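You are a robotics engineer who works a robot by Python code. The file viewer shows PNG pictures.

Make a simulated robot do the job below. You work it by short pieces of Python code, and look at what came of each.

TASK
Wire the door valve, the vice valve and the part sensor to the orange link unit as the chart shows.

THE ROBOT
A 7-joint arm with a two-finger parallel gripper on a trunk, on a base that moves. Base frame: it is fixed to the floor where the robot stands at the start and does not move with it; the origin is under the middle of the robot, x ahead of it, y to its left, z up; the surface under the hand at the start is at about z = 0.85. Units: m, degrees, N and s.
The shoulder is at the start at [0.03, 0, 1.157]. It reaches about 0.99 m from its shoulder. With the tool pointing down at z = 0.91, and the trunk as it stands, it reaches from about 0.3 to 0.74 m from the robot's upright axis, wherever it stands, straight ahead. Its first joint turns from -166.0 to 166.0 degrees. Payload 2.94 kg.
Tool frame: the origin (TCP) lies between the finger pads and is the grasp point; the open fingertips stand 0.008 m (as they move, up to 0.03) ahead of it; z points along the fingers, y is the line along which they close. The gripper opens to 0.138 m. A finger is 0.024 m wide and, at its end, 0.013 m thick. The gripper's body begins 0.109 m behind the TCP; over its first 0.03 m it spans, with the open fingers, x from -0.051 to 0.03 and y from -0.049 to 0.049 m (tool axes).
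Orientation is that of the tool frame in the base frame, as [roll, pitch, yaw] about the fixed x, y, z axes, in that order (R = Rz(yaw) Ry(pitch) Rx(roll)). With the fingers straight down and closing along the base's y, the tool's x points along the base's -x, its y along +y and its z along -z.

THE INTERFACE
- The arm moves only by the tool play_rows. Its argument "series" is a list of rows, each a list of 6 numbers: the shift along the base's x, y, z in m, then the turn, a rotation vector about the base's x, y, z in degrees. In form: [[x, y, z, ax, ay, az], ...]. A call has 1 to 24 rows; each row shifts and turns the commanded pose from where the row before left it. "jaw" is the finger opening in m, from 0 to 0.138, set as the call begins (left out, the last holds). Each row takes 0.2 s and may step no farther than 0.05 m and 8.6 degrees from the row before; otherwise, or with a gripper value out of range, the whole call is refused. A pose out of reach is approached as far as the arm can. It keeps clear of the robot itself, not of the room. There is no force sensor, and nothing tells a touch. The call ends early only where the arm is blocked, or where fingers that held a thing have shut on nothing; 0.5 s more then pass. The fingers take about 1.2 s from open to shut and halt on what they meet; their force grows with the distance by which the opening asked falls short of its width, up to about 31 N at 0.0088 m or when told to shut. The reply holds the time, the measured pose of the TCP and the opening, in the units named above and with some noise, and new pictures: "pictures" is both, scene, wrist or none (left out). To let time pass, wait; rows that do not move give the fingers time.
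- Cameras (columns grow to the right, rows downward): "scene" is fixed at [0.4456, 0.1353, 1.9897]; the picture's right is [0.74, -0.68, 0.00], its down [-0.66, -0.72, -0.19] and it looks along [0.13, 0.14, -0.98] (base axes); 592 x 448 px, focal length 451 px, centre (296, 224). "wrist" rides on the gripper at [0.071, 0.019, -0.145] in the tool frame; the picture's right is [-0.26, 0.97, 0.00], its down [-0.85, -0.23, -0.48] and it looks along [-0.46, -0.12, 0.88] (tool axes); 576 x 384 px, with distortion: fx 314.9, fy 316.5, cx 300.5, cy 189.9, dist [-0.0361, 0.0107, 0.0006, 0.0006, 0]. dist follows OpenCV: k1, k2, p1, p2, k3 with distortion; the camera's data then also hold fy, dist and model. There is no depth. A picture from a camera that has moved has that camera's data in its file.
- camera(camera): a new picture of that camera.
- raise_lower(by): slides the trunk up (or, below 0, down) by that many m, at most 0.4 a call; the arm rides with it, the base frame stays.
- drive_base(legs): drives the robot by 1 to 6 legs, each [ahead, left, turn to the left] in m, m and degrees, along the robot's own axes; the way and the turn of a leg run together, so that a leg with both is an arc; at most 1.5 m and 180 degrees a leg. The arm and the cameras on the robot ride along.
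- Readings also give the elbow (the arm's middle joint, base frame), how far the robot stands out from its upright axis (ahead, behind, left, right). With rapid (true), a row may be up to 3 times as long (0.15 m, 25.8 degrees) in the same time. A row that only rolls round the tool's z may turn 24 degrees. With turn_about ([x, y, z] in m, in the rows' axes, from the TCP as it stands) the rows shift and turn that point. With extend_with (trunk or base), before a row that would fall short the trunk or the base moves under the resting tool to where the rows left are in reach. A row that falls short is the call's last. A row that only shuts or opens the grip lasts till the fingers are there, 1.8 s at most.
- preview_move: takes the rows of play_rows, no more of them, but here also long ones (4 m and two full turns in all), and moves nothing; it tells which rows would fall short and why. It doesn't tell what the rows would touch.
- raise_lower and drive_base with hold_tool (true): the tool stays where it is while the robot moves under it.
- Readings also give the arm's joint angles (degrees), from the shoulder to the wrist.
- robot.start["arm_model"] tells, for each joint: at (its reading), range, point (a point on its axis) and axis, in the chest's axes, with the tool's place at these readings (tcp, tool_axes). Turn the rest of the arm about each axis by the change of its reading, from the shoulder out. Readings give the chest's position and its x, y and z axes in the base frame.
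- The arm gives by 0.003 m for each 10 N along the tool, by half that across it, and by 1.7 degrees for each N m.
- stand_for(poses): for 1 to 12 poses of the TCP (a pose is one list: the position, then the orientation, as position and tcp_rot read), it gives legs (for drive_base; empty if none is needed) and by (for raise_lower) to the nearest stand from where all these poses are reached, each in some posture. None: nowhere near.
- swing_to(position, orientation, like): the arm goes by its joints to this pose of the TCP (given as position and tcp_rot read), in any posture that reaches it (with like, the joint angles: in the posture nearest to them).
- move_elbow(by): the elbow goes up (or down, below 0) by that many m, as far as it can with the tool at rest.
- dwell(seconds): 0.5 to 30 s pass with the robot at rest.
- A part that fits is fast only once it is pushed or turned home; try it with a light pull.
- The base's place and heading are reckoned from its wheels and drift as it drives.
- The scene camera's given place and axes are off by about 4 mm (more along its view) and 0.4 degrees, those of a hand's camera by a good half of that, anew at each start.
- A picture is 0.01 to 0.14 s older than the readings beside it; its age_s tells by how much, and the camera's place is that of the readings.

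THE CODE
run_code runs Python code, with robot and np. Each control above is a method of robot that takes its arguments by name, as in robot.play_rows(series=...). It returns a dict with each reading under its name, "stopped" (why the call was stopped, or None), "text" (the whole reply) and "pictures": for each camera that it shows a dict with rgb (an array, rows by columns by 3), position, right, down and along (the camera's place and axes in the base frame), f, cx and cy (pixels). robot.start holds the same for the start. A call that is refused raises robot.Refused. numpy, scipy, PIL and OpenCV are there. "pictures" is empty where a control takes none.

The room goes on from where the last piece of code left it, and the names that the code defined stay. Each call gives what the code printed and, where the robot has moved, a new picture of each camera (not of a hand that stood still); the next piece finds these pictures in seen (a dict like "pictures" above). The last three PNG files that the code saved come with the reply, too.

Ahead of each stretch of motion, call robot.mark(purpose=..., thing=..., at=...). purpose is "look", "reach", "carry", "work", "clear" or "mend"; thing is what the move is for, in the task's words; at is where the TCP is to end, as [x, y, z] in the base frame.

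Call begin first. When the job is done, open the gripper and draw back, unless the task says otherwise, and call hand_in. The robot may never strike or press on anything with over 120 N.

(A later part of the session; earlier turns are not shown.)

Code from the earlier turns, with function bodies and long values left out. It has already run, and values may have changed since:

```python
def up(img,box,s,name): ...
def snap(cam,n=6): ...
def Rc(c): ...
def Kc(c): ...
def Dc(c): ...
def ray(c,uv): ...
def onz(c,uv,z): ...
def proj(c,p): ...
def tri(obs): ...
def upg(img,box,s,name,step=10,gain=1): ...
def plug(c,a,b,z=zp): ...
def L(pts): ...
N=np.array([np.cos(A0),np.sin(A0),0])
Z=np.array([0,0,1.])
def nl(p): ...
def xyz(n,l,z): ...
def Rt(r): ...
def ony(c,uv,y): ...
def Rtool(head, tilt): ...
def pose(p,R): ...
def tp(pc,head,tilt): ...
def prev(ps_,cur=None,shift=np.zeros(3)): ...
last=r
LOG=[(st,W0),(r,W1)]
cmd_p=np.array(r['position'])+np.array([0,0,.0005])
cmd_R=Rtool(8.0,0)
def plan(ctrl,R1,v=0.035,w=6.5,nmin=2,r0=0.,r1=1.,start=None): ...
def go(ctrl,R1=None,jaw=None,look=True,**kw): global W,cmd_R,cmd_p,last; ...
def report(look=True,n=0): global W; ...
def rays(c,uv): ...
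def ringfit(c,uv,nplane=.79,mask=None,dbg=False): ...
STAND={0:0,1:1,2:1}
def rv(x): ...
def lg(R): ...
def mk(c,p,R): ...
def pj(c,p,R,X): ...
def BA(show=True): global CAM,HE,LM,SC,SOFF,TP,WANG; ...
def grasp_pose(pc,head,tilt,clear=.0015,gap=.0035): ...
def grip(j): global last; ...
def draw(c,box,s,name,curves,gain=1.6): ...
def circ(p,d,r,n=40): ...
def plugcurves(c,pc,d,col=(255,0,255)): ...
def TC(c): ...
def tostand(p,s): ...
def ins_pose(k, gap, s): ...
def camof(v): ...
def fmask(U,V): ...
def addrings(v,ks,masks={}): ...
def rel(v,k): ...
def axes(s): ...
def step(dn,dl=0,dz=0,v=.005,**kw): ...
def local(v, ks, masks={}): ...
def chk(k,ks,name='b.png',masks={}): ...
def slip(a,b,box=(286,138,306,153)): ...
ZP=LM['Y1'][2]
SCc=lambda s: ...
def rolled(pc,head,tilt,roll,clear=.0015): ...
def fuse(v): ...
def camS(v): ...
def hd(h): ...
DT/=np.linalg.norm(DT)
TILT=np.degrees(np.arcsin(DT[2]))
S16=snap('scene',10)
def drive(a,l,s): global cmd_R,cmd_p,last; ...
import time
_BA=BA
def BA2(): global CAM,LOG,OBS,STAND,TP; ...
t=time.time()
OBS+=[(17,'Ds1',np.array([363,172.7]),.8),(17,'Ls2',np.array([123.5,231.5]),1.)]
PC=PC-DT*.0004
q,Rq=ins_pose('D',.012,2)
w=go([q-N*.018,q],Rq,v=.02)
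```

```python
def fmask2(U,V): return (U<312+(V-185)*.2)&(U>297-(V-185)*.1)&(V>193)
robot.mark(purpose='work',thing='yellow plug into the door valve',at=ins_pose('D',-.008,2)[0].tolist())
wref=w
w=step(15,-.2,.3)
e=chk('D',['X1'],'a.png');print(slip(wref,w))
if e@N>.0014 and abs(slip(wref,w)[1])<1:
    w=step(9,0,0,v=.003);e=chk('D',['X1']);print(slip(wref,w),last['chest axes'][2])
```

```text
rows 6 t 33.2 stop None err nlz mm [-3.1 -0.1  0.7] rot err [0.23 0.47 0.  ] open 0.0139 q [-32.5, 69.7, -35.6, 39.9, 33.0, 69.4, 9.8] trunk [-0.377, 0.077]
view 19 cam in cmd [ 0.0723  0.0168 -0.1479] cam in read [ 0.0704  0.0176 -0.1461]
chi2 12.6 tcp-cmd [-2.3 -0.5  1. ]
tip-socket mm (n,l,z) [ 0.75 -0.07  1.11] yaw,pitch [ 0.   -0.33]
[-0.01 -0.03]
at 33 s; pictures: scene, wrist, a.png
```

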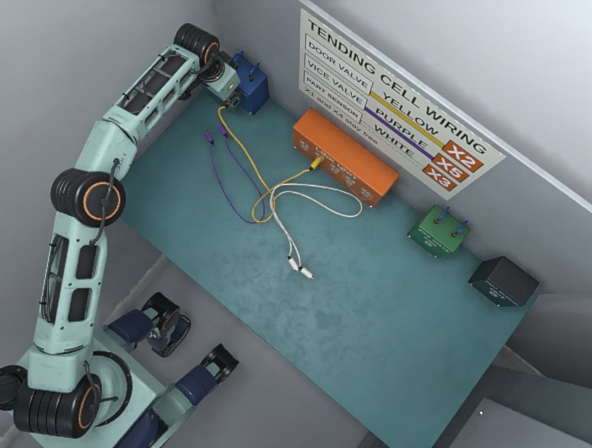

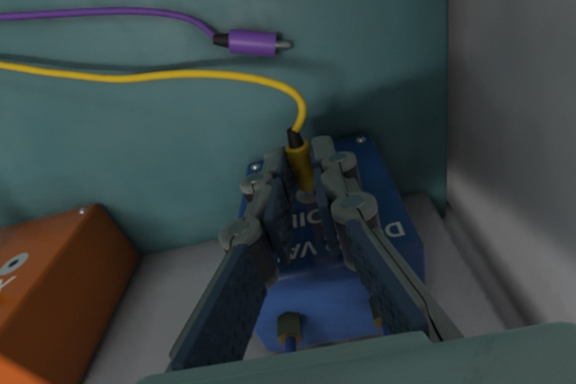

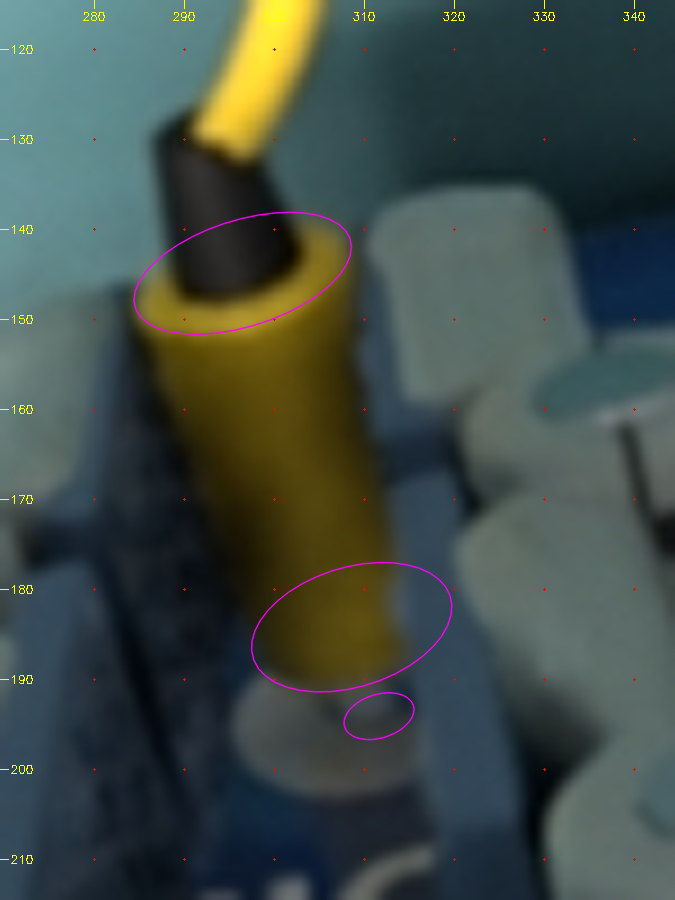

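```python
w=step(4,0,-1.0,v=.003)
e=chk('D',['X1'],'a.png');print(slip(wref,w))
if e@N>.0019 and abs(slip(wref,w)[1])<1:
    w=step(7,0,0,v=.003);local(len(LOG)-1,['D'],{'D':lambda U,V:(U<313)&(U>295)&(V>192)});rel(len(LOG)-1,'D');print(slip(wref,w),last['chest axes'][2])
    draw(w,(270,115,345,215),9,'b.png',plugcurves(TC(w),PC,DT),gain=3)
```

```text
rows 2 t 33.7 stop None err nlz mm [-4.2  0.4  2. ] rot err [0.2  0.67 0.  ] open 0.0139 q [-31.8, 70.6, -35.5, 37.9, 33.0, 70.4, 10.2] trunk [-0.377, 0.077]
view 20 cam in cmd [ 0.0731  0.0187 -0.1498] cam in read [ 0.0709  0.019  -0.1464]
chi2 2.9 tcp-cmd [-4.4  0.3  2.3]
tip-socket mm (n,l,z) [2.51 0.73 1.31] yaw,pitch [ 0.01 -0.61]
[-0.01  0.  ]
rows 4 t 34.8 stop None err nlz mm [-5.9  0.3  2. ] rot err [ 0.06  0.95 -0.11] open 0.0139 q [-30.0, 73.0, -35.4, 32.2, 32.9, 73.2, 11.7] trunk [-0.377, 0.077]
view 21 cam in cmd [ 0.0743  0.0194 -0.1497] cam in read [ 0.0713  0.0194 -0.1457]
chi2 9.1 tcp-cmd [-5.6  1.3  2.2]
tip-socket mm (n,l,z) [8.19 1.65 1.07] yaw,pitch [-0.09 -0.88]
[ 0.08 -0.1 ] [-0.002, -0.0006, 1.0]
at 35 s; pictures: scene, wrist, a.png, b.png
```

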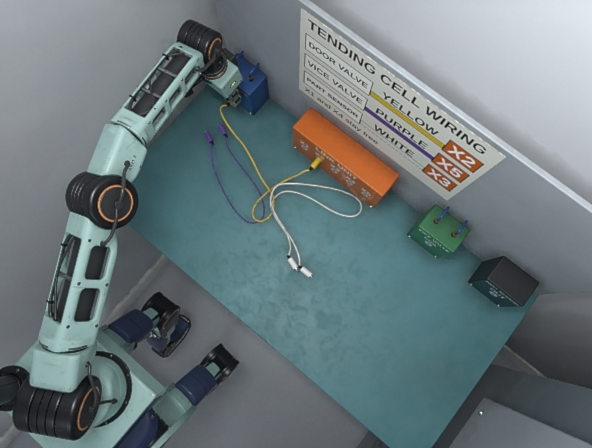

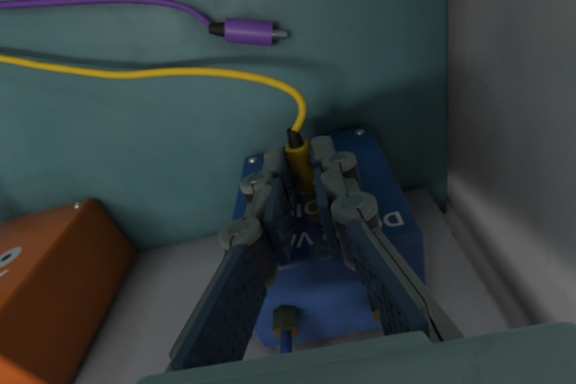

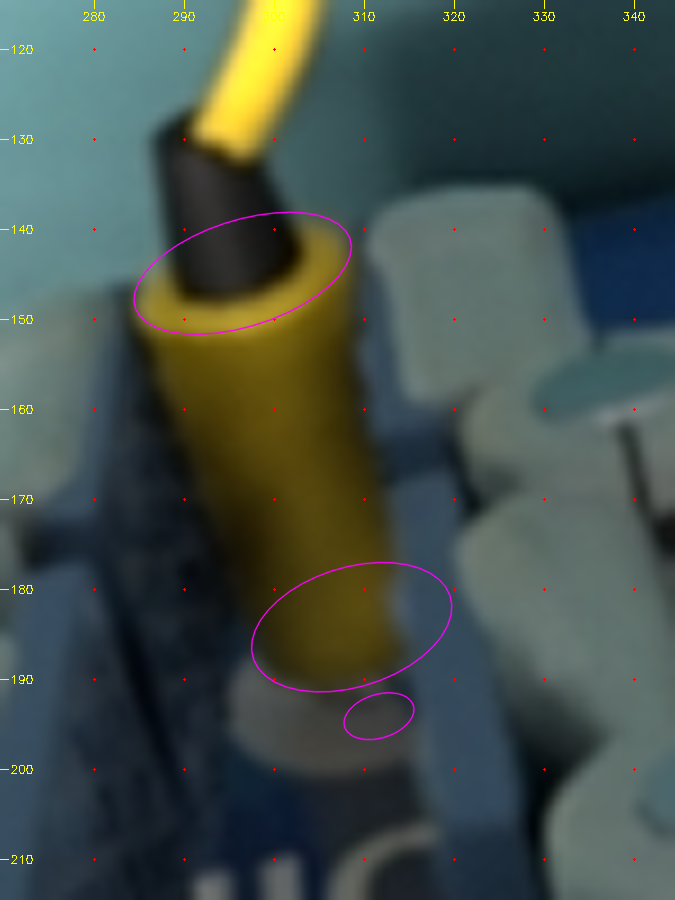

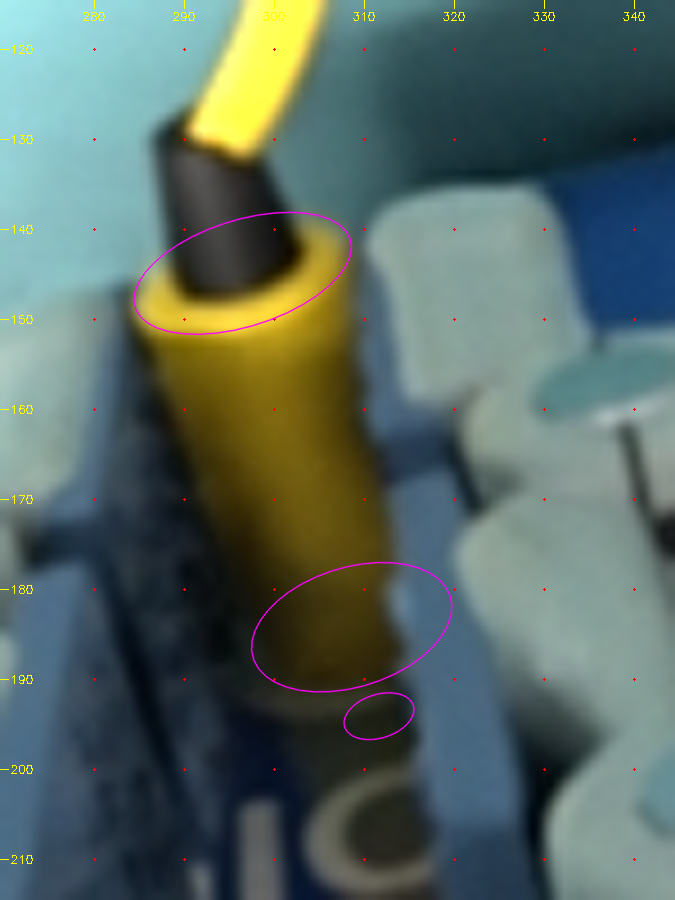

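```python
local(21,['X1']);rel(21,'D')
whome=w
w=step(-8.7,0,.6,v=.004)
e=chk('D',['X1'],'a.png');print('plug',slip(wref,w),'face shift',slip(whome,w,(295,200,315,232)),slip(whome,w,(378,205,405,232)),last['chest axes'][2])
Sx=snap('scene',10)
upg(Sx['rgb'],(195,100,375,290),6,'b.png',gain=1.3)
```

```text
chi2 1.1 tcp-cmd [-6.1  0.5  1.9]
tip-socket mm (n,l,z) [7.65 0.77 0.74] yaw,pitch [-0.13 -0.91]
rows 4 t 35.8 stop None err nlz mm [ 1.5 -0.8  0.2] rot err [ 0.51 -0.09 -0.07] open 0.0139 q [-32.0, 70.3, -35.4, 38.6, 32.8, 69.2, 10.0] trunk [-0.377, 0.077]
view 22 cam in cmd [ 0.0685  0.0169 -0.1462] cam in read [ 0.0696  0.0187 -0.1463]
chi2 7.4 tcp-cmd [ 2.3 -0.7  0.5]
tip-socket mm (n,l,z) [ 7.89 -0.31  0.42] yaw,pitch [-0.01  0.17]
plug [ 0.08 -0.28] face shift [0.36 0.75] [0.47 1.46] [0.0001, 0.0003, 1.0]
at 36 s; pictures: scene, wrist, a.png, b.png
```

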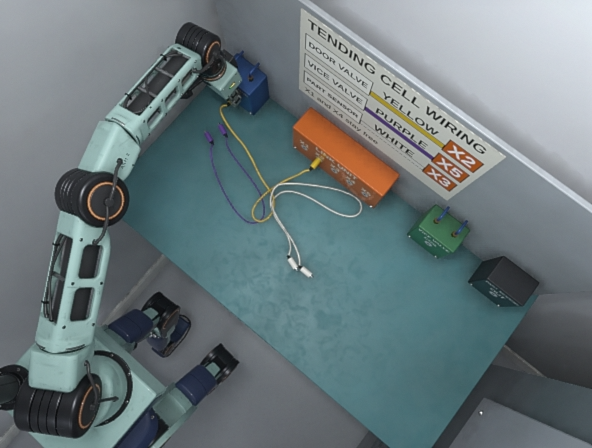

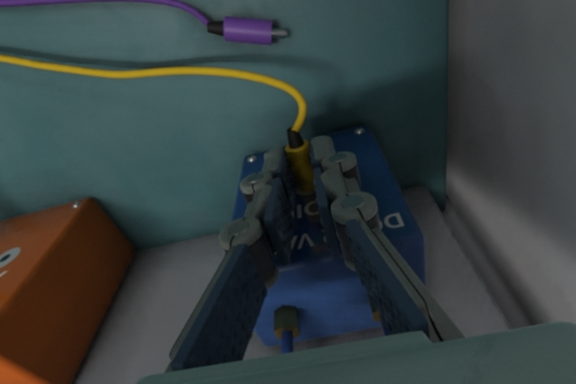

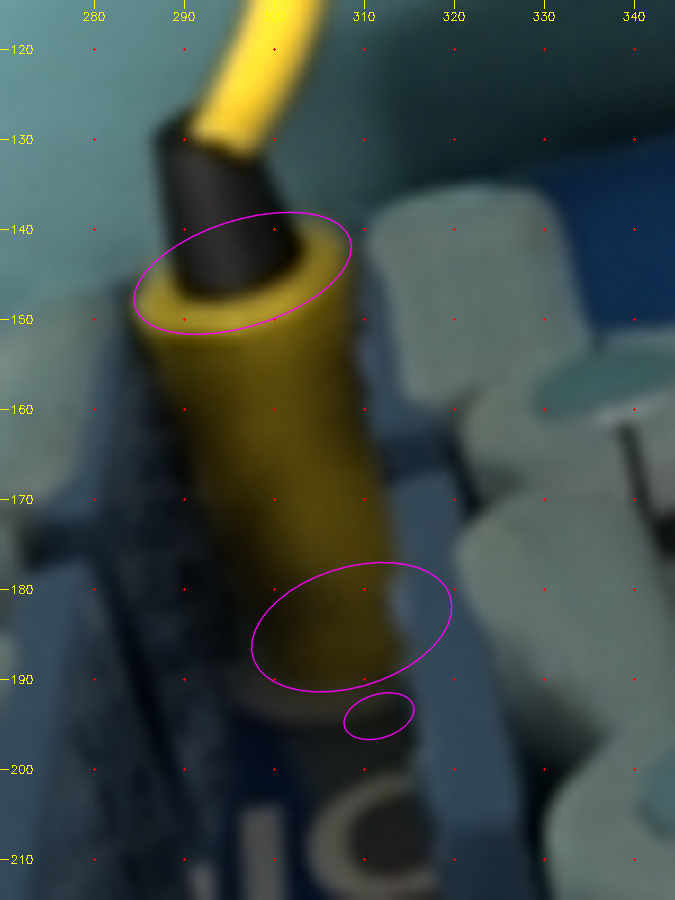

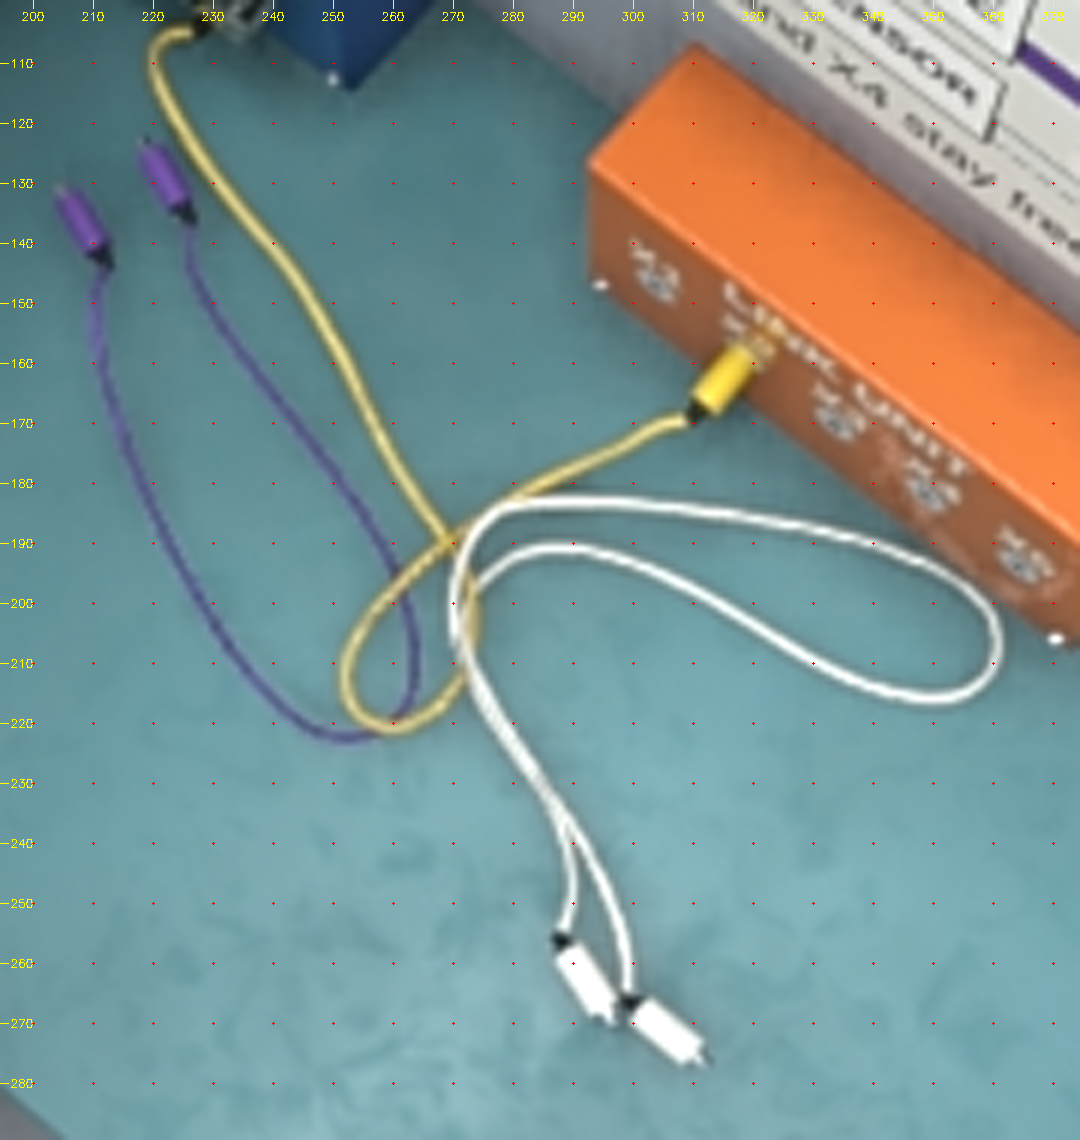

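```python
def camW(v):
    so,Ro=SOFF[STAND[v]];p,R=TP[v] if v<len(TP) and TP[v] is not None else fuse(v);return mk(LOG[v][1],Ro@(p+R@HE[0])+so,Ro@R@HE[1])
def curve3(cw,pw,cs,ps_):
    ps_=np.array(ps_,float);t=np.linspace(0,len(ps_)-1,300);D=np.c_[np.interp(t,range(len(ps_)),ps_[:,0]),np.interp(t,range(len(ps_)),ps_[:,1])]
    for u in pw:
        zs=np.arange(.85,.92,.001);Pq=np.array([onz(cw,u,z) for z in zs]);d=np.linalg.norm(proj(cs,Pq)[:,None]-D,axis=2).min(1);i=d.argmin();print(u,nl(Pq[i]),d[i].round(1))
curve3(camW(22),[(302,105),(285,88),(250,76),(200,70),(150,72),(110,73),(50,67),(5,59)],CAM['S'],[(227,104),(222,105.5),(220,111),(224,121),(231,132),(242,144),(252,160),(260,176),(269,189)])
p2_,_,hp2=plug(camW(22),(225.5,28.7),(272,31.5),ZP);print(nl(p2_),hp2,_)
p1_,_,hp1=plug(camW(17),(256,37.5),(299,40.3),ZP);print(nl(p1_),hp1,_)
print('loop',[nl(onz(CAM['S'],u,.855)) for u in [(261,197),(252,212),(259,221),(272,200)]])
print('white',[(nl(a[0]),a[2]) for a in [plug(CAM['S'],(289.3,258),(295,267.5),ZP),plug(CAM['S'],(301.3,267.8),(310.5,274.8),ZP)]])
draw(camW(22),(180,0,330,140),6,'a.png',plugcurves(camW(22),p2_,hd(hp2)))
draw(camW(17),(180,0,330,140),6,'b.png',plugcurves(camW(17),p1_,hd(hp1))+plugcurves(camW(17),p2_,hd(hp2)))
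```

```text
(302, 105) [0.744  0.5466 0.907 ] 0.1
(285, 88) [0.732  0.5408 0.91  ] 0.1
(250, 76) [0.7236 0.5248 0.903 ] 0.1
(200, 70) [0.7145 0.5013 0.901 ] 0.1
(150, 72) [0.7069 0.4815 0.911 ] 0.1
(110, 73) [0.7058 0.4466 0.883 ] 0.1
(50, 67) [0.6944 0.4117 0.876 ] 0.1
(5, 59) [0.6839 0.3847 0.869 ] 0.1
[0.7097 0.5249 0.8565] 79.5 0.0278
[0.6714 0.5393 0.8565] 79.2 0.029
loop [array([0.6343, 0.3253, 0.855 ]), array([0.5893, 0.3173, 0.855 ]), array([0.5827, 0.2881, 0.855 ]), array([0.6463, 0.2982, 0.855 ])]
white [(array([0.5542, 0.1543, 0.8565]), np.float64(-101.4)), (array([0.5595, 0.114 , 0.8565]), np.float64(-79.7))]
at 36 s; pictures: a.png, b.png
```

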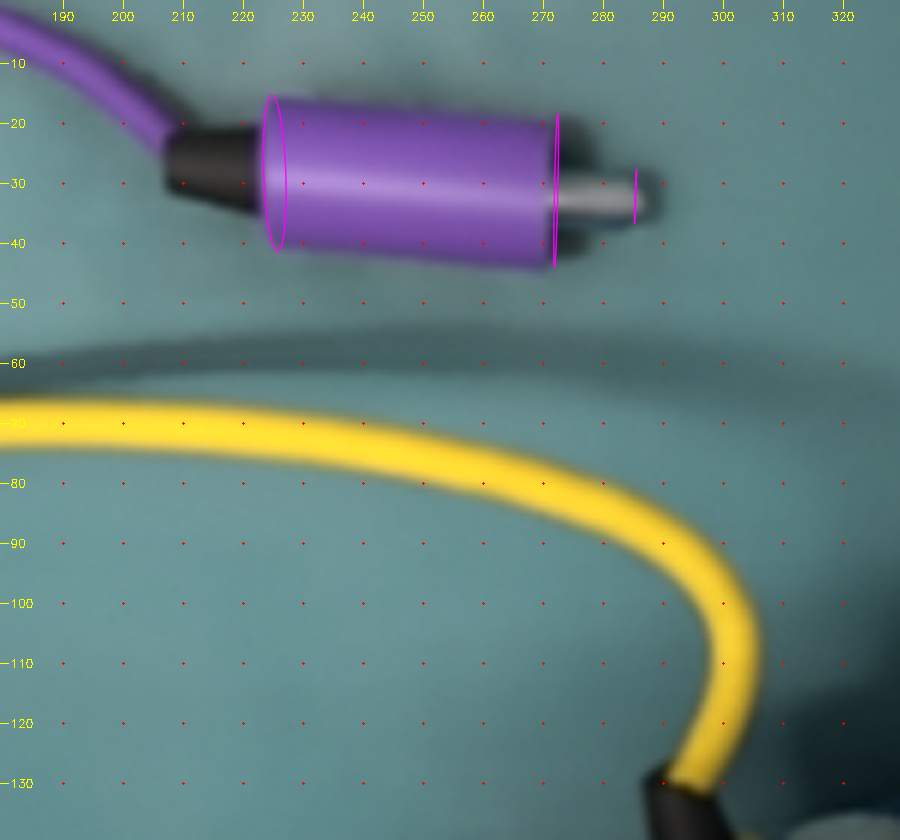

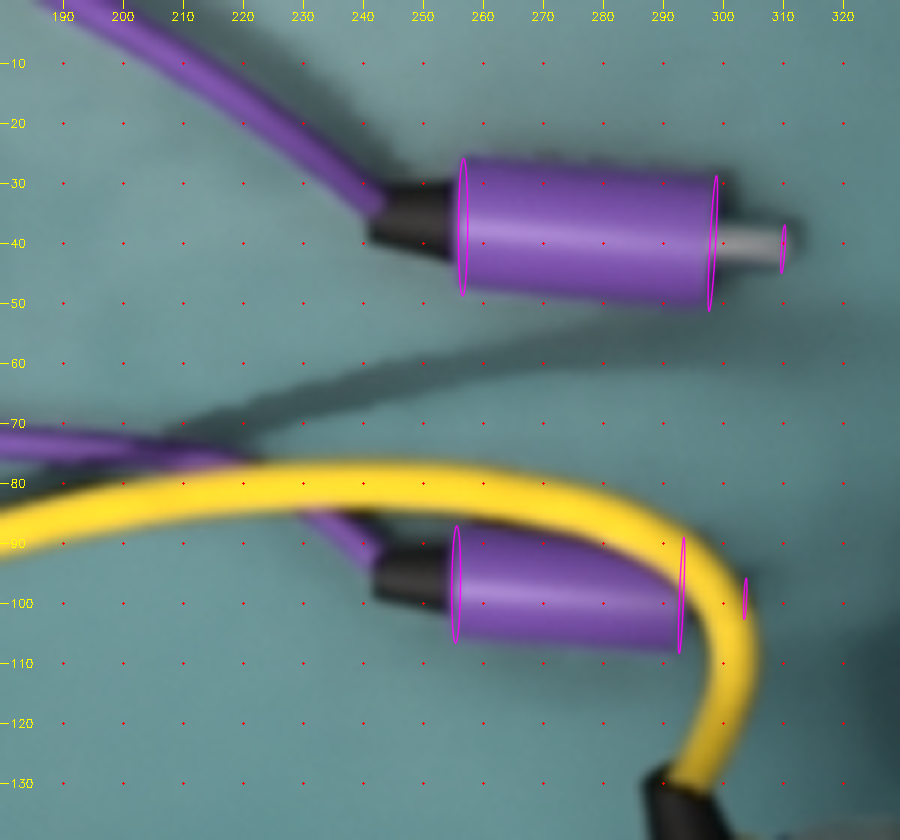

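```python
pp=tostand(p2_,2);g,Rg=grasp_pose(pp,hp2,20,clear=.001,gap=.004);print(nl(g))
gn,gl,gz=nl(g)
ctrl=[cmd_p+Z*.04-N*.005,xyz(gn-.04,gl,.98),xyz(gn-.047,gl,.905),g+Z*.016-N*.002]
rows,Pp=plan(ctrl,Rg,r0=.12,r1=.7,w=8);print([nl(p).tolist() for p in Pp])
robot.mark(purpose='clear',thing='yellow plug in the door valve',at=ctrl[0].tolist())
w=grip(.026)
robot.mark(purpose='reach',thing='purple lead, first plug',at=g.tolist())
w=go(ctrl,Rg,r0=.12,r1=.7,w=8);v=len(LOG)-1;STAND[v]=2
c=camS(v);draw(c,(240,90,370,210),8,'a.png',plugcurves(c,pp,hd(hp2)))
```

```text
[0.7069 0.5136 0.8824]
[[0.7715, 0.5379, 0.9341], [0.7711, 0.5379, 0.9369], [0.7691, 0.5377, 0.945], [0.7626, 0.5365, 0.9574], [0.7525, 0.5343, 0.9669], [0.7401, 0.5314, 0.9728], [0.7268, 0.5282, 0.976], [0.7131, 0.5249, 0.9772], [0.6995, 0.5216, 0.9767], [0.6861, 0.5184, 0.9737], [0.6743, 0.5157, 0.9667], [0.6664, 0.514, 0.9553], [0.6633, 0.5136, 0.9416], [0.6642, 0.5136, 0.9276], [0.6701, 0.5136, 0.9149], [0.6808, 0.5136, 0.9059], [0.6938, 0.5136, 0.9006], [0.7021, 0.5136, 0.8988], [0.7049, 0.5136, 0.8984]]
rows 0 t 36.4 stop None err nlz mm [ 0.5 -0.8 -1.3] rot err [ 0.09  0.05 -0.03] open 0.0255 q [-31.9, 70.5, -35.4, 38.4, 32.7, 69.6, 10.1] trunk [-0.377, 0.077]
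view 23 cam in cmd [ 0.0697  0.0168 -0.1461] cam in read [ 0.0701  0.0178 -0.1474]
rows 18 t 40.5 stop None err nlz mm [ 1.  -1.2  0.3] rot err [-0.05  0.3   0.  ] open 0.0255 q [-18.9, 53.6, -9.8, 75.1, 35.2, 46.5, -81.4] trunk [-0.377, 0.077]
view 24 cam in cmd [ 0.0712  0.0186 -0.1468] cam in read [ 0.0708  0.0205 -0.146 ]
at 40 s; pictures: scene, wrist, a.png
```

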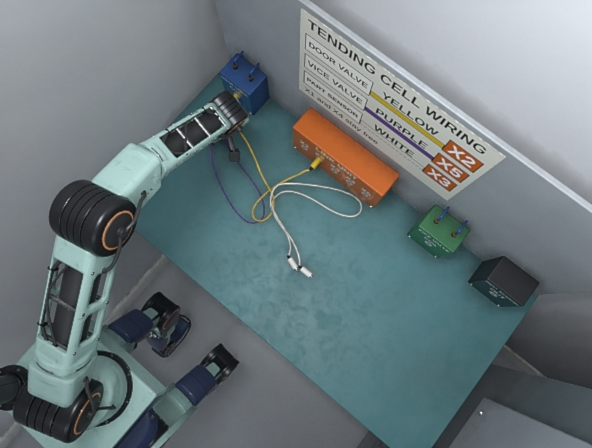

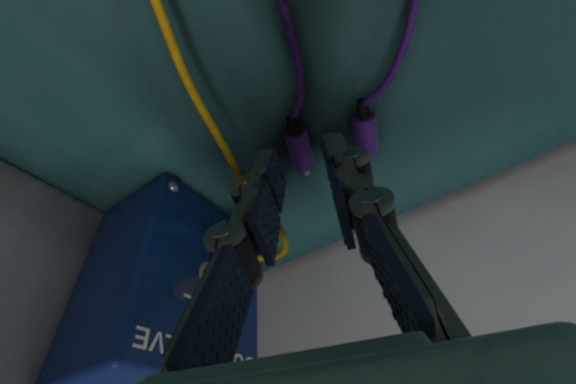

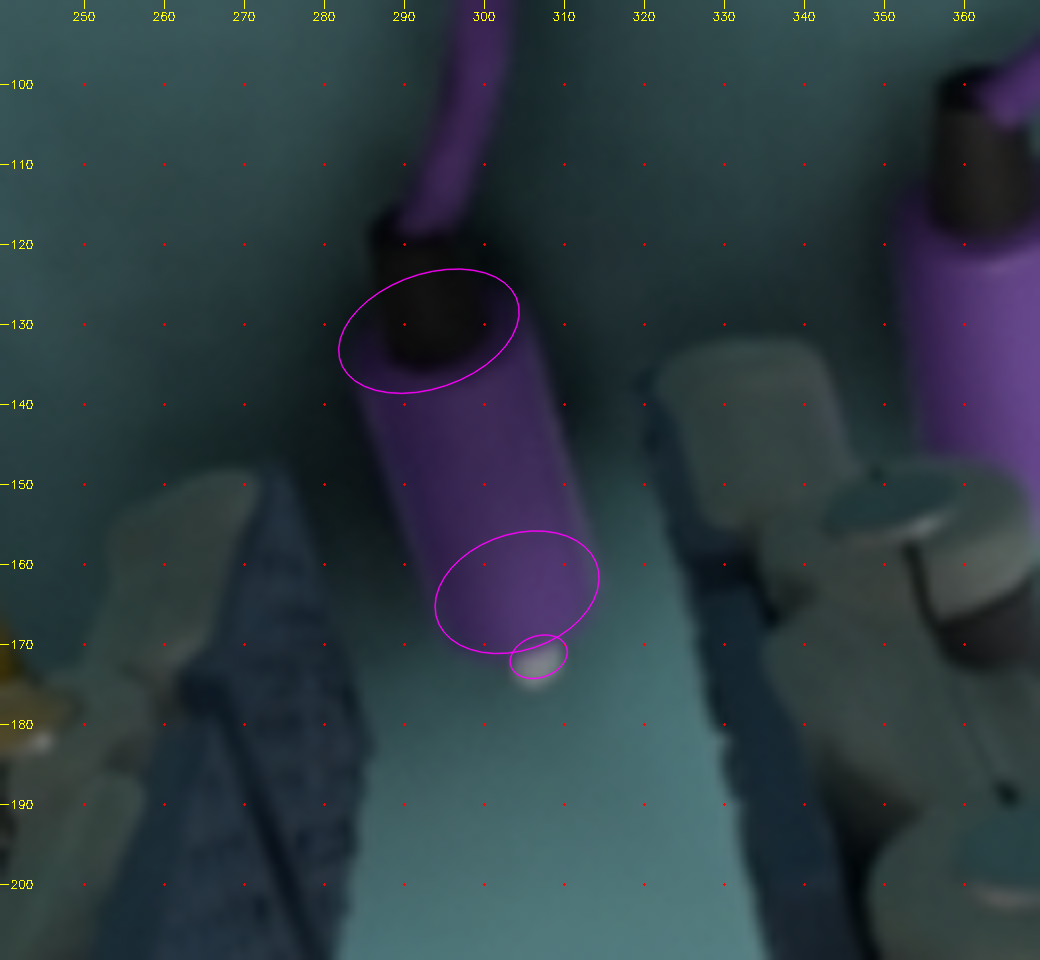

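```python
def inhand(pp,h):
    global PC,DT,TILT
    vg=len(LOG)-1;p,R=fuse(vg);PC=(R.T@(pp-p)+fuse(vg-1)[1].T@(pp-fuse(vg-1)[0]))/2;print('raw',PC.round(4));PC[1]=0;DT=R.T@hd(h);DT[1]=0;DT/=np.linalg.norm(DT);TILT=np.degrees(np.arcsin(DT[2]));print(PC,TILT)
pp,l_,hp=plug(camS(24),(293.7,131.2),(304.3,164.2),ZP);print(pp,l_,hp)
g,Rg=grasp_pose(pp,hp2,20,clear=.001,gap=.004);g=g-.6*(fuse(24)[0]-cmd_p)
w=go([g],Rg,v=.008);STAND[len(LOG)-1]=2
c=camS(len(LOG)-1);draw(c,(260,115,350,205),9,'a.png',plugcurves(c,pp,hd(hp2)),gain=2)
w=grip(0.0);inhand(pp,hp2)
draw(w,(270,115,345,215),9,'b.png',plugcurves(TC(w),PC,DT),gain=2.5)
```

```text
[0.6295 0.6199 0.8565] 0.0283 78.9
rows 4 t 41.6 stop None err nlz mm [-0.1 -0.6  0.5] rot err [-0.06  0.2  -0.03] open 0.0255 q [-18.5, 55.5, -9.1, 74.3, 35.5, 45.3, -81.9] trunk [-0.377, 0.077]
view 25 cam in cmd [ 0.071   0.0164 -0.1459] cam in read [ 0.0709  0.0168 -0.145 ]
rows 0 t 42.4 stop None err nlz mm [ 0.  -0.5  0.5] rot err [-0.06  0.2  -0.03] open 0.0141 q [-18.5, 55.5, -9.1, 74.3, 35.5, 45.3, -81.9] trunk [-0.377, 0.077]
view 26 cam in cmd [ 0.071   0.0164 -0.1459] cam in read [ 0.071   0.0169 -0.1451]
raw [-0.0018  0.0007  0.0281]
[-0.00180079  0.          0.02808947] 19.957940723842096
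at 42 s; pictures: scene, wrist, a.png, b.png
```

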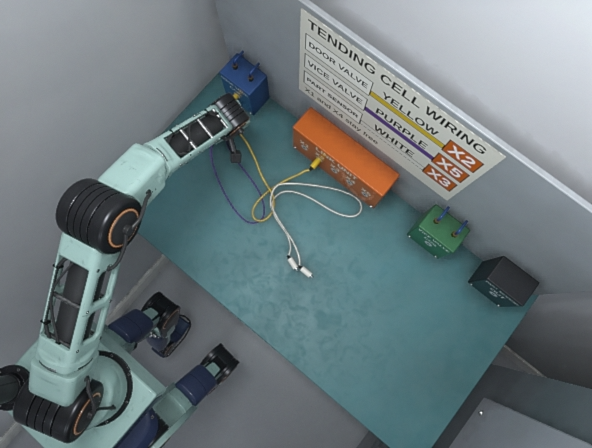

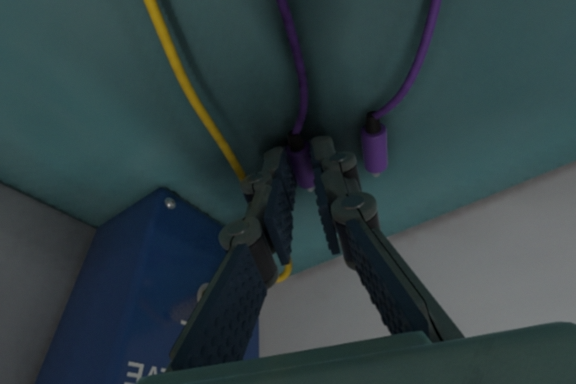

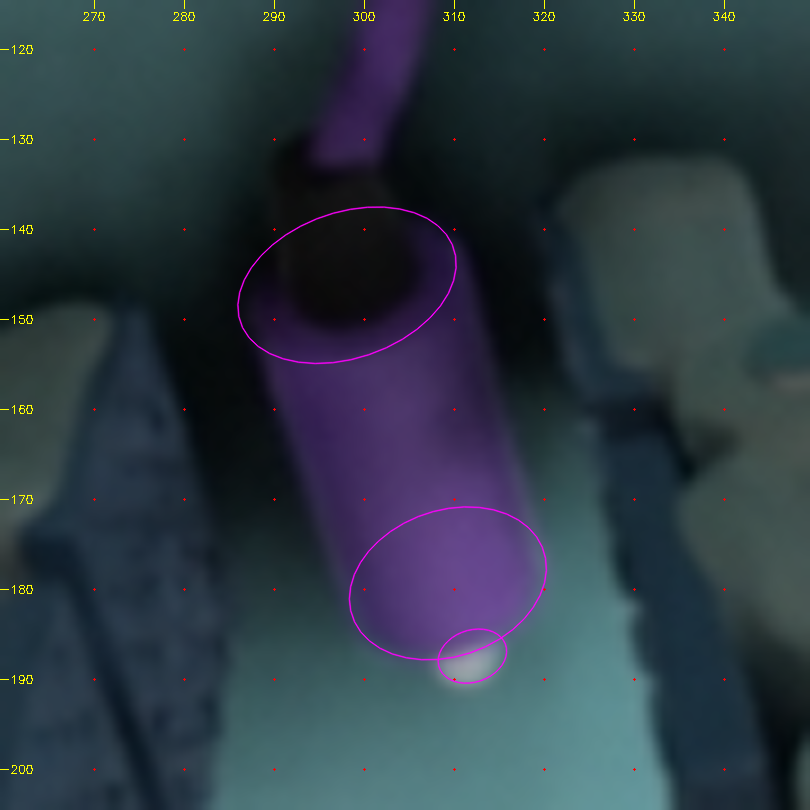

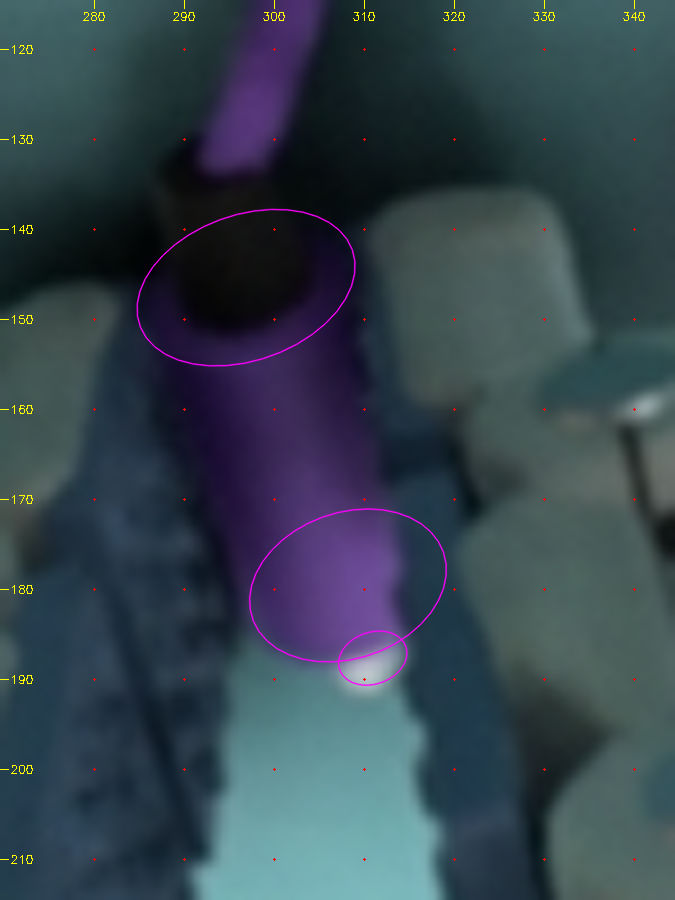

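```python
wref=w;PC=PC+DT*.0004
q,Rq=ins_pose('X5',.012,2)
robot.mark(purpose='carry',thing='purple plug to link unit X5',at=q.tolist())
w=go([cmd_p+Z*.035-N*.015,xyz(.655,.51,1.0),xyz(.64,.48,1.14)],Rtool(50,TILT),r0=.2,v=.045);STAND[len(LOG)-1]=2
print(slip(wref,w))
Sx=snap('scene',6)
upg(Sx['rgb'],(155,80,375,290),5,'b.png',gain=1.3)
```

```text
rows 9 t 44.5 stop None err nlz mm [ 0.2 -1.2  1.1] rot err [ 0.03 -0.03  0.2 ] open 0.0141 q [-34.0, 22.3, -25.4, 88.8, 23.8, 55.3, -41.7] trunk [-0.377, 0.077]
view 27 cam in cmd [ 0.0711  0.0175 -0.1462] cam in read [ 0.0707  0.019  -0.145 ]
[-0.75  1.5 ]
at 45 s; pictures: scene, wrist, b.png
```

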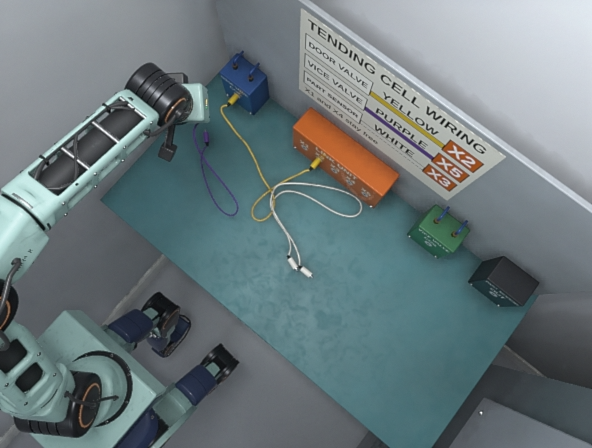

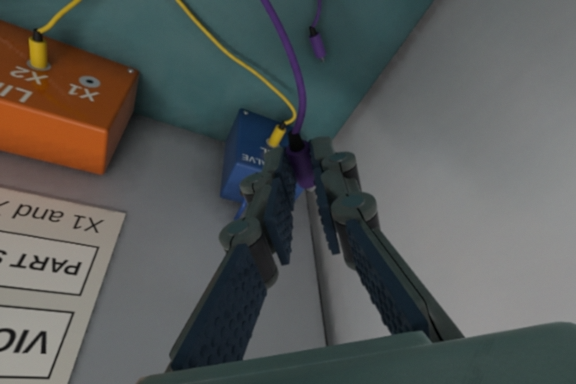

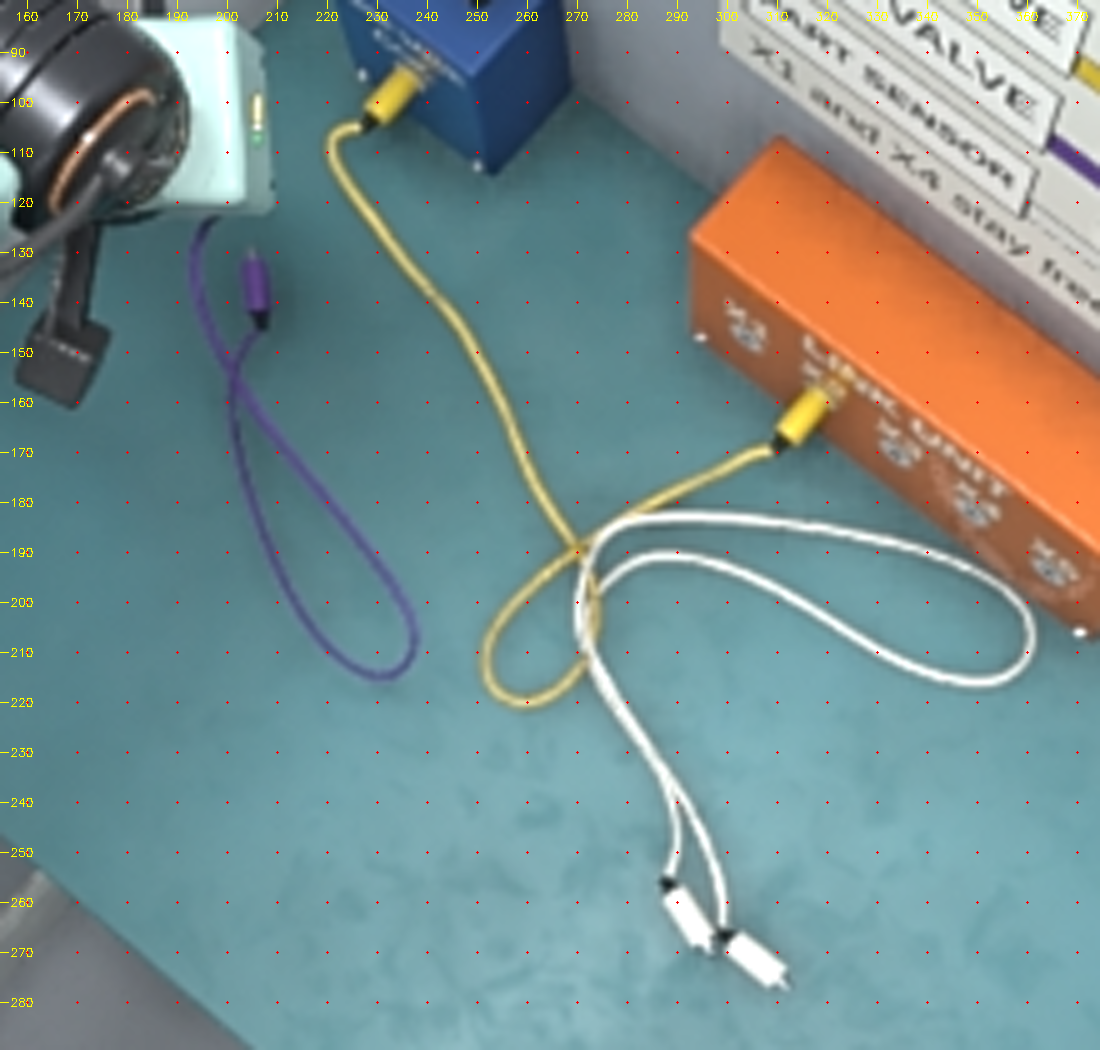

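```python
qn,ql,qz=nl(q)
w=go([xyz(.65,.25,1.15),xyz(.69,ql+.01,1.04),xyz(qn-.04,ql,qz+.004),q],Rq,r1=.7,v=.045);v=len(LOG)-1;STAND[v]=2
c=camof(v)
draw(c,(270,115,345,225),9,'b.png',plugcurves(TC(w),PC,DT)+[(proj(c,circ(LM['X5'],N,r)),(0,255,0)) for r in(.0032,.0102)],gain=2.5)
```

```text
rows 14 t 48.4 stop None err nlz mm [-0.7 -0.8 -1.5] rot err [-0.12  0.14  0.22] open 0.0141 q [-1.5, 52.1, -29.8, 77.8, 44.3, 41.9, -45.3] trunk [-0.377, 0.077]
view 28 cam in cmd [ 0.0713  0.0168 -0.145 ] cam in read [ 0.0704  0.0178 -0.146 ]
at 48 s; pictures: scene, wrist, b.png
```

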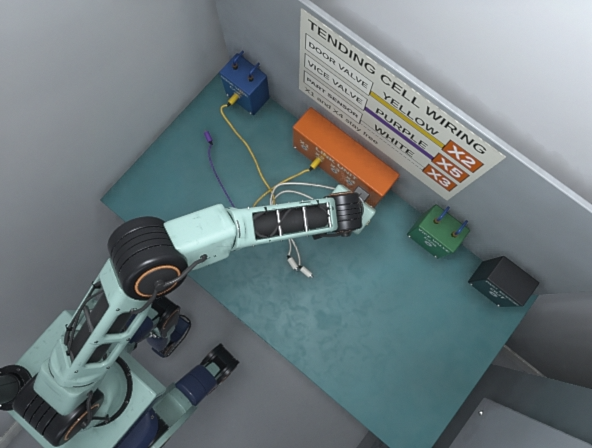

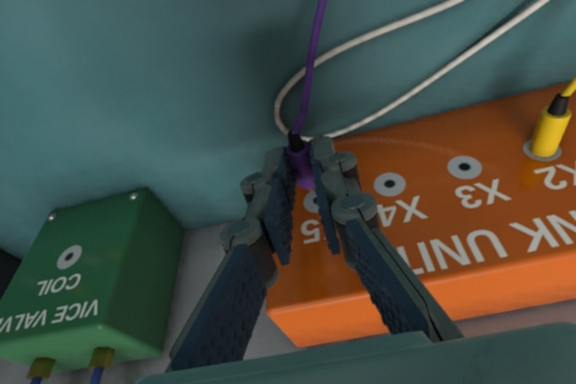

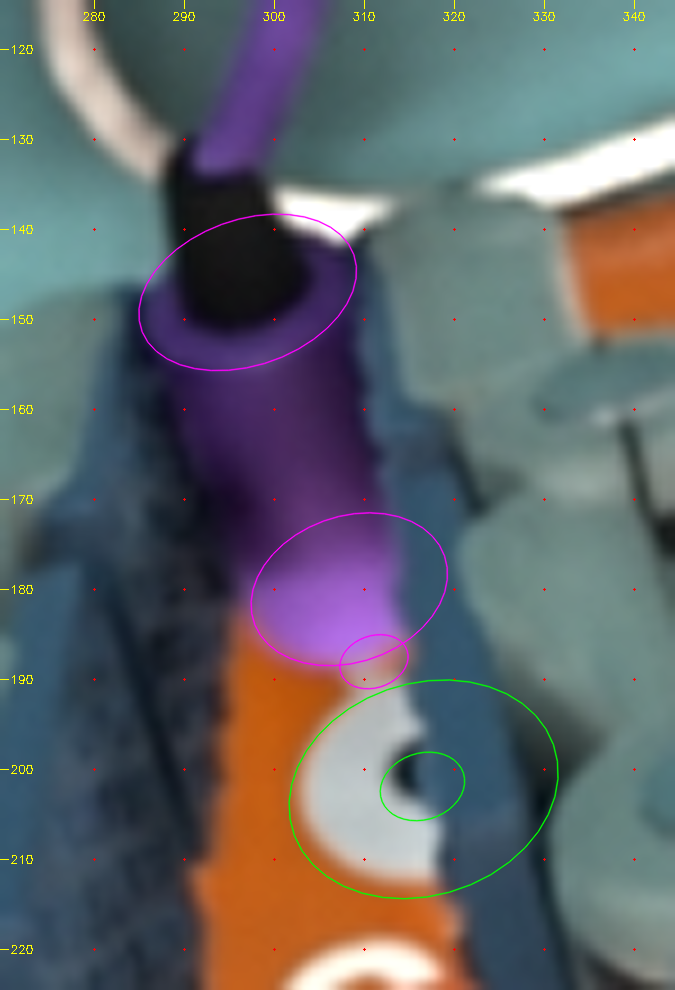

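```python
addrings(27,['X1']);addrings(28,['X3','X4','X5','V'],{'X5':fmask});BA2();e=rel(28,'X5');print(nl(TP[28][0]-cmd_p))
```

```text
[89.3 81.3] [89.32 81.33] [-0.000e+00  1.000e-02  3.030e+00  1.011e+01  9.500e-01] 3.6
[464.  166.5] [464.   166.51] [-0.    0.    3.25 10.17  0.99] 3.2
[389.2 183.6] [389.2  183.59] [-0.   -0.    3.3  10.19  0.99] 3.7
[318.  199.9] [318.02 199.91] [-0.    0.    3.43 10.43  0.99] 2.7
[ 68.9 256.4] [ 68.91 256.36] [ 0.    0.    3.26 10.19  0.83] 2.9
views [0, 1, 2, 3, 5, 6, 7, 16, 17, 18, 27, 28]
he [ 0.44 -0.89  2.91 -0.2   0.1  -0.11] hn [-0.07 -0.1  -0.14 -0.04 -0.01  0.04] sc [ 2.34  0.72 -2.99 -0.01  0.16 -0.27] 
stands [[1.37, 0.65, -0.07], [-0.0, -0.0, -0.0], [-0.2, -0.54, 0.06]] pl [ 0.24  4.95 -3.35 -4.69 -4.91] fz [[-0.79, -0.02], [0.37, 0.07]] [-0.28]
big [] fin [[-0.3, -0.2], [-0.2, -0.1], [-0.2, 0.1], [-0.3, -0.1], [-0.0, -0.3], [0.3, -0.2], [-0.1, 0.4]]
chi2 95.6 dof 202 sd he [0.42 0.29 0.87 0.07 0.07 0.06] sd pl [0.09 0.38 0.84 1.08 1.02] sd fz [[1.16, 0.33], [1.43, 0.23]]
D [0.7928 0.5381 0.9087]; S [ 0.796  -0.2622  0.9086]; V [ 0.7955 -0.0719  0.9085]; X1 [0.7936 0.3143 0.9087]; X2 [0.7938 0.2661 0.9087]; X3 [0.794  0.2181 0.9086]; X4 [0.7942 0.1701 0.9086]; X5 [0.7944 0.1221 0.9087]; Y1 [0.7653 0.0494 0.8563]; Y2 [0.8007 0.0321 0.8563]; 
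tip-socket mm (n,l,z) [-12.51  -1.83  -0.49] yaw,pitch [ 0.28 -0.12]
[-0.0006 -0.0015 -0.0007]
at 48 s; pictures: none, as the robot has not moved
```

```python
def relv(k,ks,masks={}):
    v=len(LOG)-1;local(v,ks,masks);e=rel(v,k);a=np.radians(WANG);n_=np.array([np.cos(a),np.sin(a),0]);return np.array([e@n_,e@np.cross(Z,n_),e[2]])*1e3
def curve(dn,dl,dz,first,v=.005):
    s=STAND[len(LOG)-1];n_,l_=axes(s);o=cmd_p+(dl*l_+dz*Z)*1e-3;w=go([o+n_*first*1e-3,o+n_*dn*1e-3],v=v);STAND[len(LOG)-1]=s;return w
def show(k,name,gain=2.5):
    v=len(LOG)-1;c=camW(v);draw(c,(270,115,345,225),8,name,plugcurves(TC(c),PC,DT)+[(proj(c,circ(LM[k],N,r)),(0,255,0)) for r in(.0102,)],gain=gain)
def insert(k,ks,masks={},gain=2.5):
    wref=LOG[-1][1];e=relv(k,ks,masks)
    if np.hypot(e[1],e[2])>.7:
        curve(-e[0]-3,-e[1],-e[2]-.2,3);e=relv(k,ks,masks)
        if np.hypot(e[1],e[2])>1.2: show(k,'a.png',gain);print('off axis');return
    w=curve(-e[0]+6,-e[1],-e[2]-.3,1,v=.004);e=relv(k,[x for x in ks if x!=k]);show(k,'a.png',gain);print('slip',slip(wref,w))
    if e[0]<1.2 or np.hypot(e[1],e[2])>1.6: print('check entry');return
    w=step(8.5,0,-.3,v=.003);e=relv(k,[x for x in ks if x!=k]);show(k,'b.png',gain);print('slip',slip(wref,w))
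robot.mark(purpose='work',thing='purple plug into link unit X5',at=ins_pose('X5',-.008,2)[0].tolist())
insert('X5',['X3','X4','V'])
```

```text
chi2 7.9 tcp-cmd [-0.5 -1.4 -0.7]
tip-socket mm (n,l,z) [-12.47  -1.79  -0.51] yaw,pitch [ 0.26 -0.09]
rows 2 t 49.4 stop None err nlz mm [-1.1 -1.4  0.4] rot err [ 0.13 -0.23  0.19] open 0.0141 q [-1.3, 53.3, -29.7, 75.2, 44.2, 42.9, -44.1] trunk [-0.377, 0.077]
view 29 cam in cmd [ 0.0704  0.018  -0.1457] cam in read [ 0.0688  0.0199 -0.1452]
chi2 16.2 tcp-cmd [ 0.1 -1.2  0. ]
tip-socket mm (n,l,z) [-2.22  0.36  0.63] yaw,pitch [0.27 0.13]
rows 4 t 50.4 stop None err nlz mm [-3.7 -0.2  1. ] rot err [0.24 0.3  0.26] open 0.0141 q [-1.0, 54.6, -29.9, 72.8, 43.7, 44.4, -42.9] trunk [-0.377, 0.077]
view 30 cam in cmd [ 0.0718  0.0177 -0.1477] cam in read [ 0.0693  0.0189 -0.1451]
chi2 10.4 tcp-cmd [-2.9 -0.8  1. ]
tip-socket mm (n,l,z) [2.83 0.41 0.44] yaw,pitch [ 0.31 -0.25]
slip [ 0.56 -0.35]
rows 6 t 51.7 stop None err nlz mm [-6.  -1.2  0.5] rot err [0.17 0.79 0.35] open 0.0141 q [-0.9, 55.8, -30.2, 70.5, 43.1, 45.7, -41.6] trunk [-0.377, 0.077]
view 31 cam in cmd [ 0.0739  0.0173 -0.149 ] cam in read [ 0.0703  0.0198 -0.1454]
chi2 7.1 tcp-cmd [-5.9 -1.1  1.1]
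tip-socket mm (n,l,z) [8.12 0.22 0.04] yaw,pitch [ 0.37 -0.68]
slip [ 0.79 -0.42]
at 52 s; pictures: scene, wrist, a.png, b.png
```

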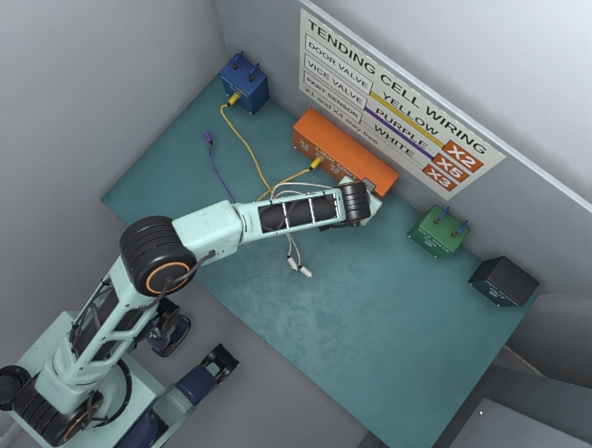

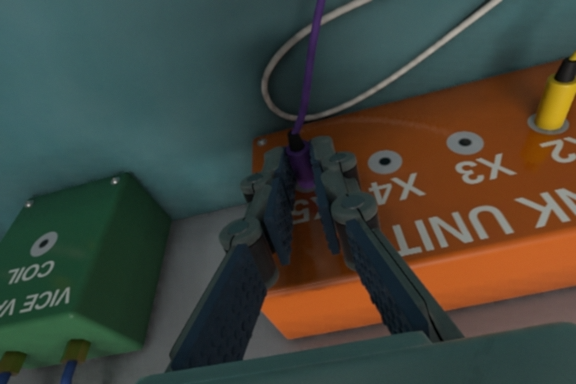

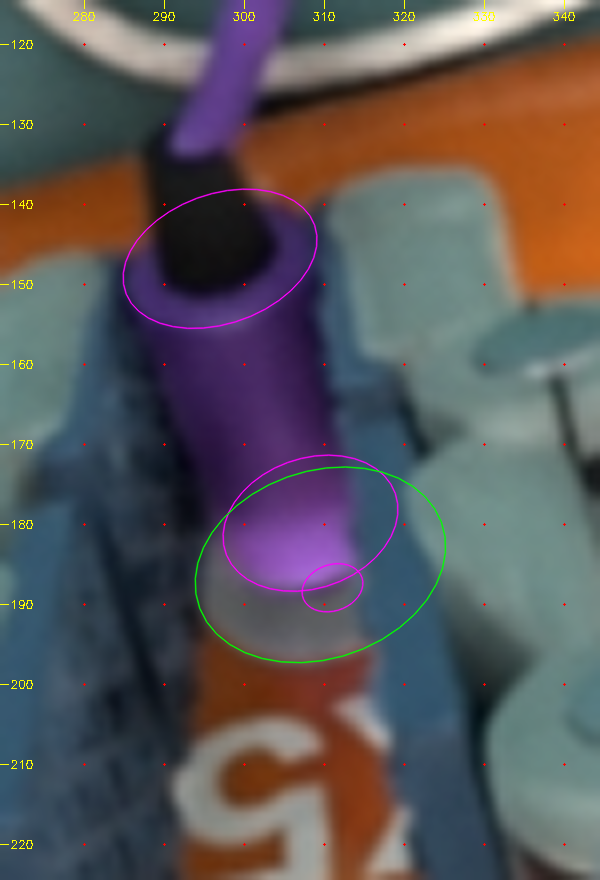

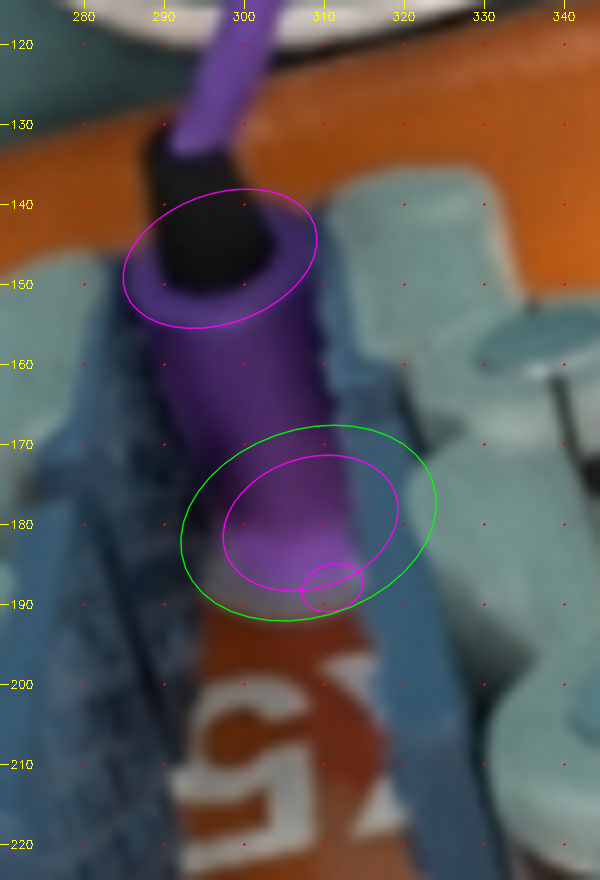

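```python
def pull(k,ks,gain=2.5):
    lag=-(TP[len(LOG)-1][0]-cmd_p)@N*1e3
    w=step(-(lag+2.7),0,.3,v=.004);e=relv(k,ks);show(k,'a.png',gain);return e
e=pull('X5',['X3','X4','V'])
Sx=snap('scene',8)
upg(Sx['rgb'],(185,115,245,175),12,'b.png',gain=1.5)
```

```text
rows 4 t 52.7 stop None err nlz mm [ 2.2 -1.2 -0.2] rot err [ 0.22 -0.21  0.12] open 0.0141 q [-1.0, 54.7, -29.7, 72.5, 43.7, 43.8, -42.7] trunk [-0.377, 0.077]
view 32 cam in cmd [ 0.0692  0.0194 -0.1454] cam in read [ 0.0706  0.0212 -0.1465]
chi2 14.4 tcp-cmd [ 2.4 -0.8  0.2]
tip-socket mm (n,l,z) [ 8.18  0.33 -0.02] yaw,pitch [0.17 0.2 ]
at 53 s; pictures: scene, wrist, a.png, b.png
```

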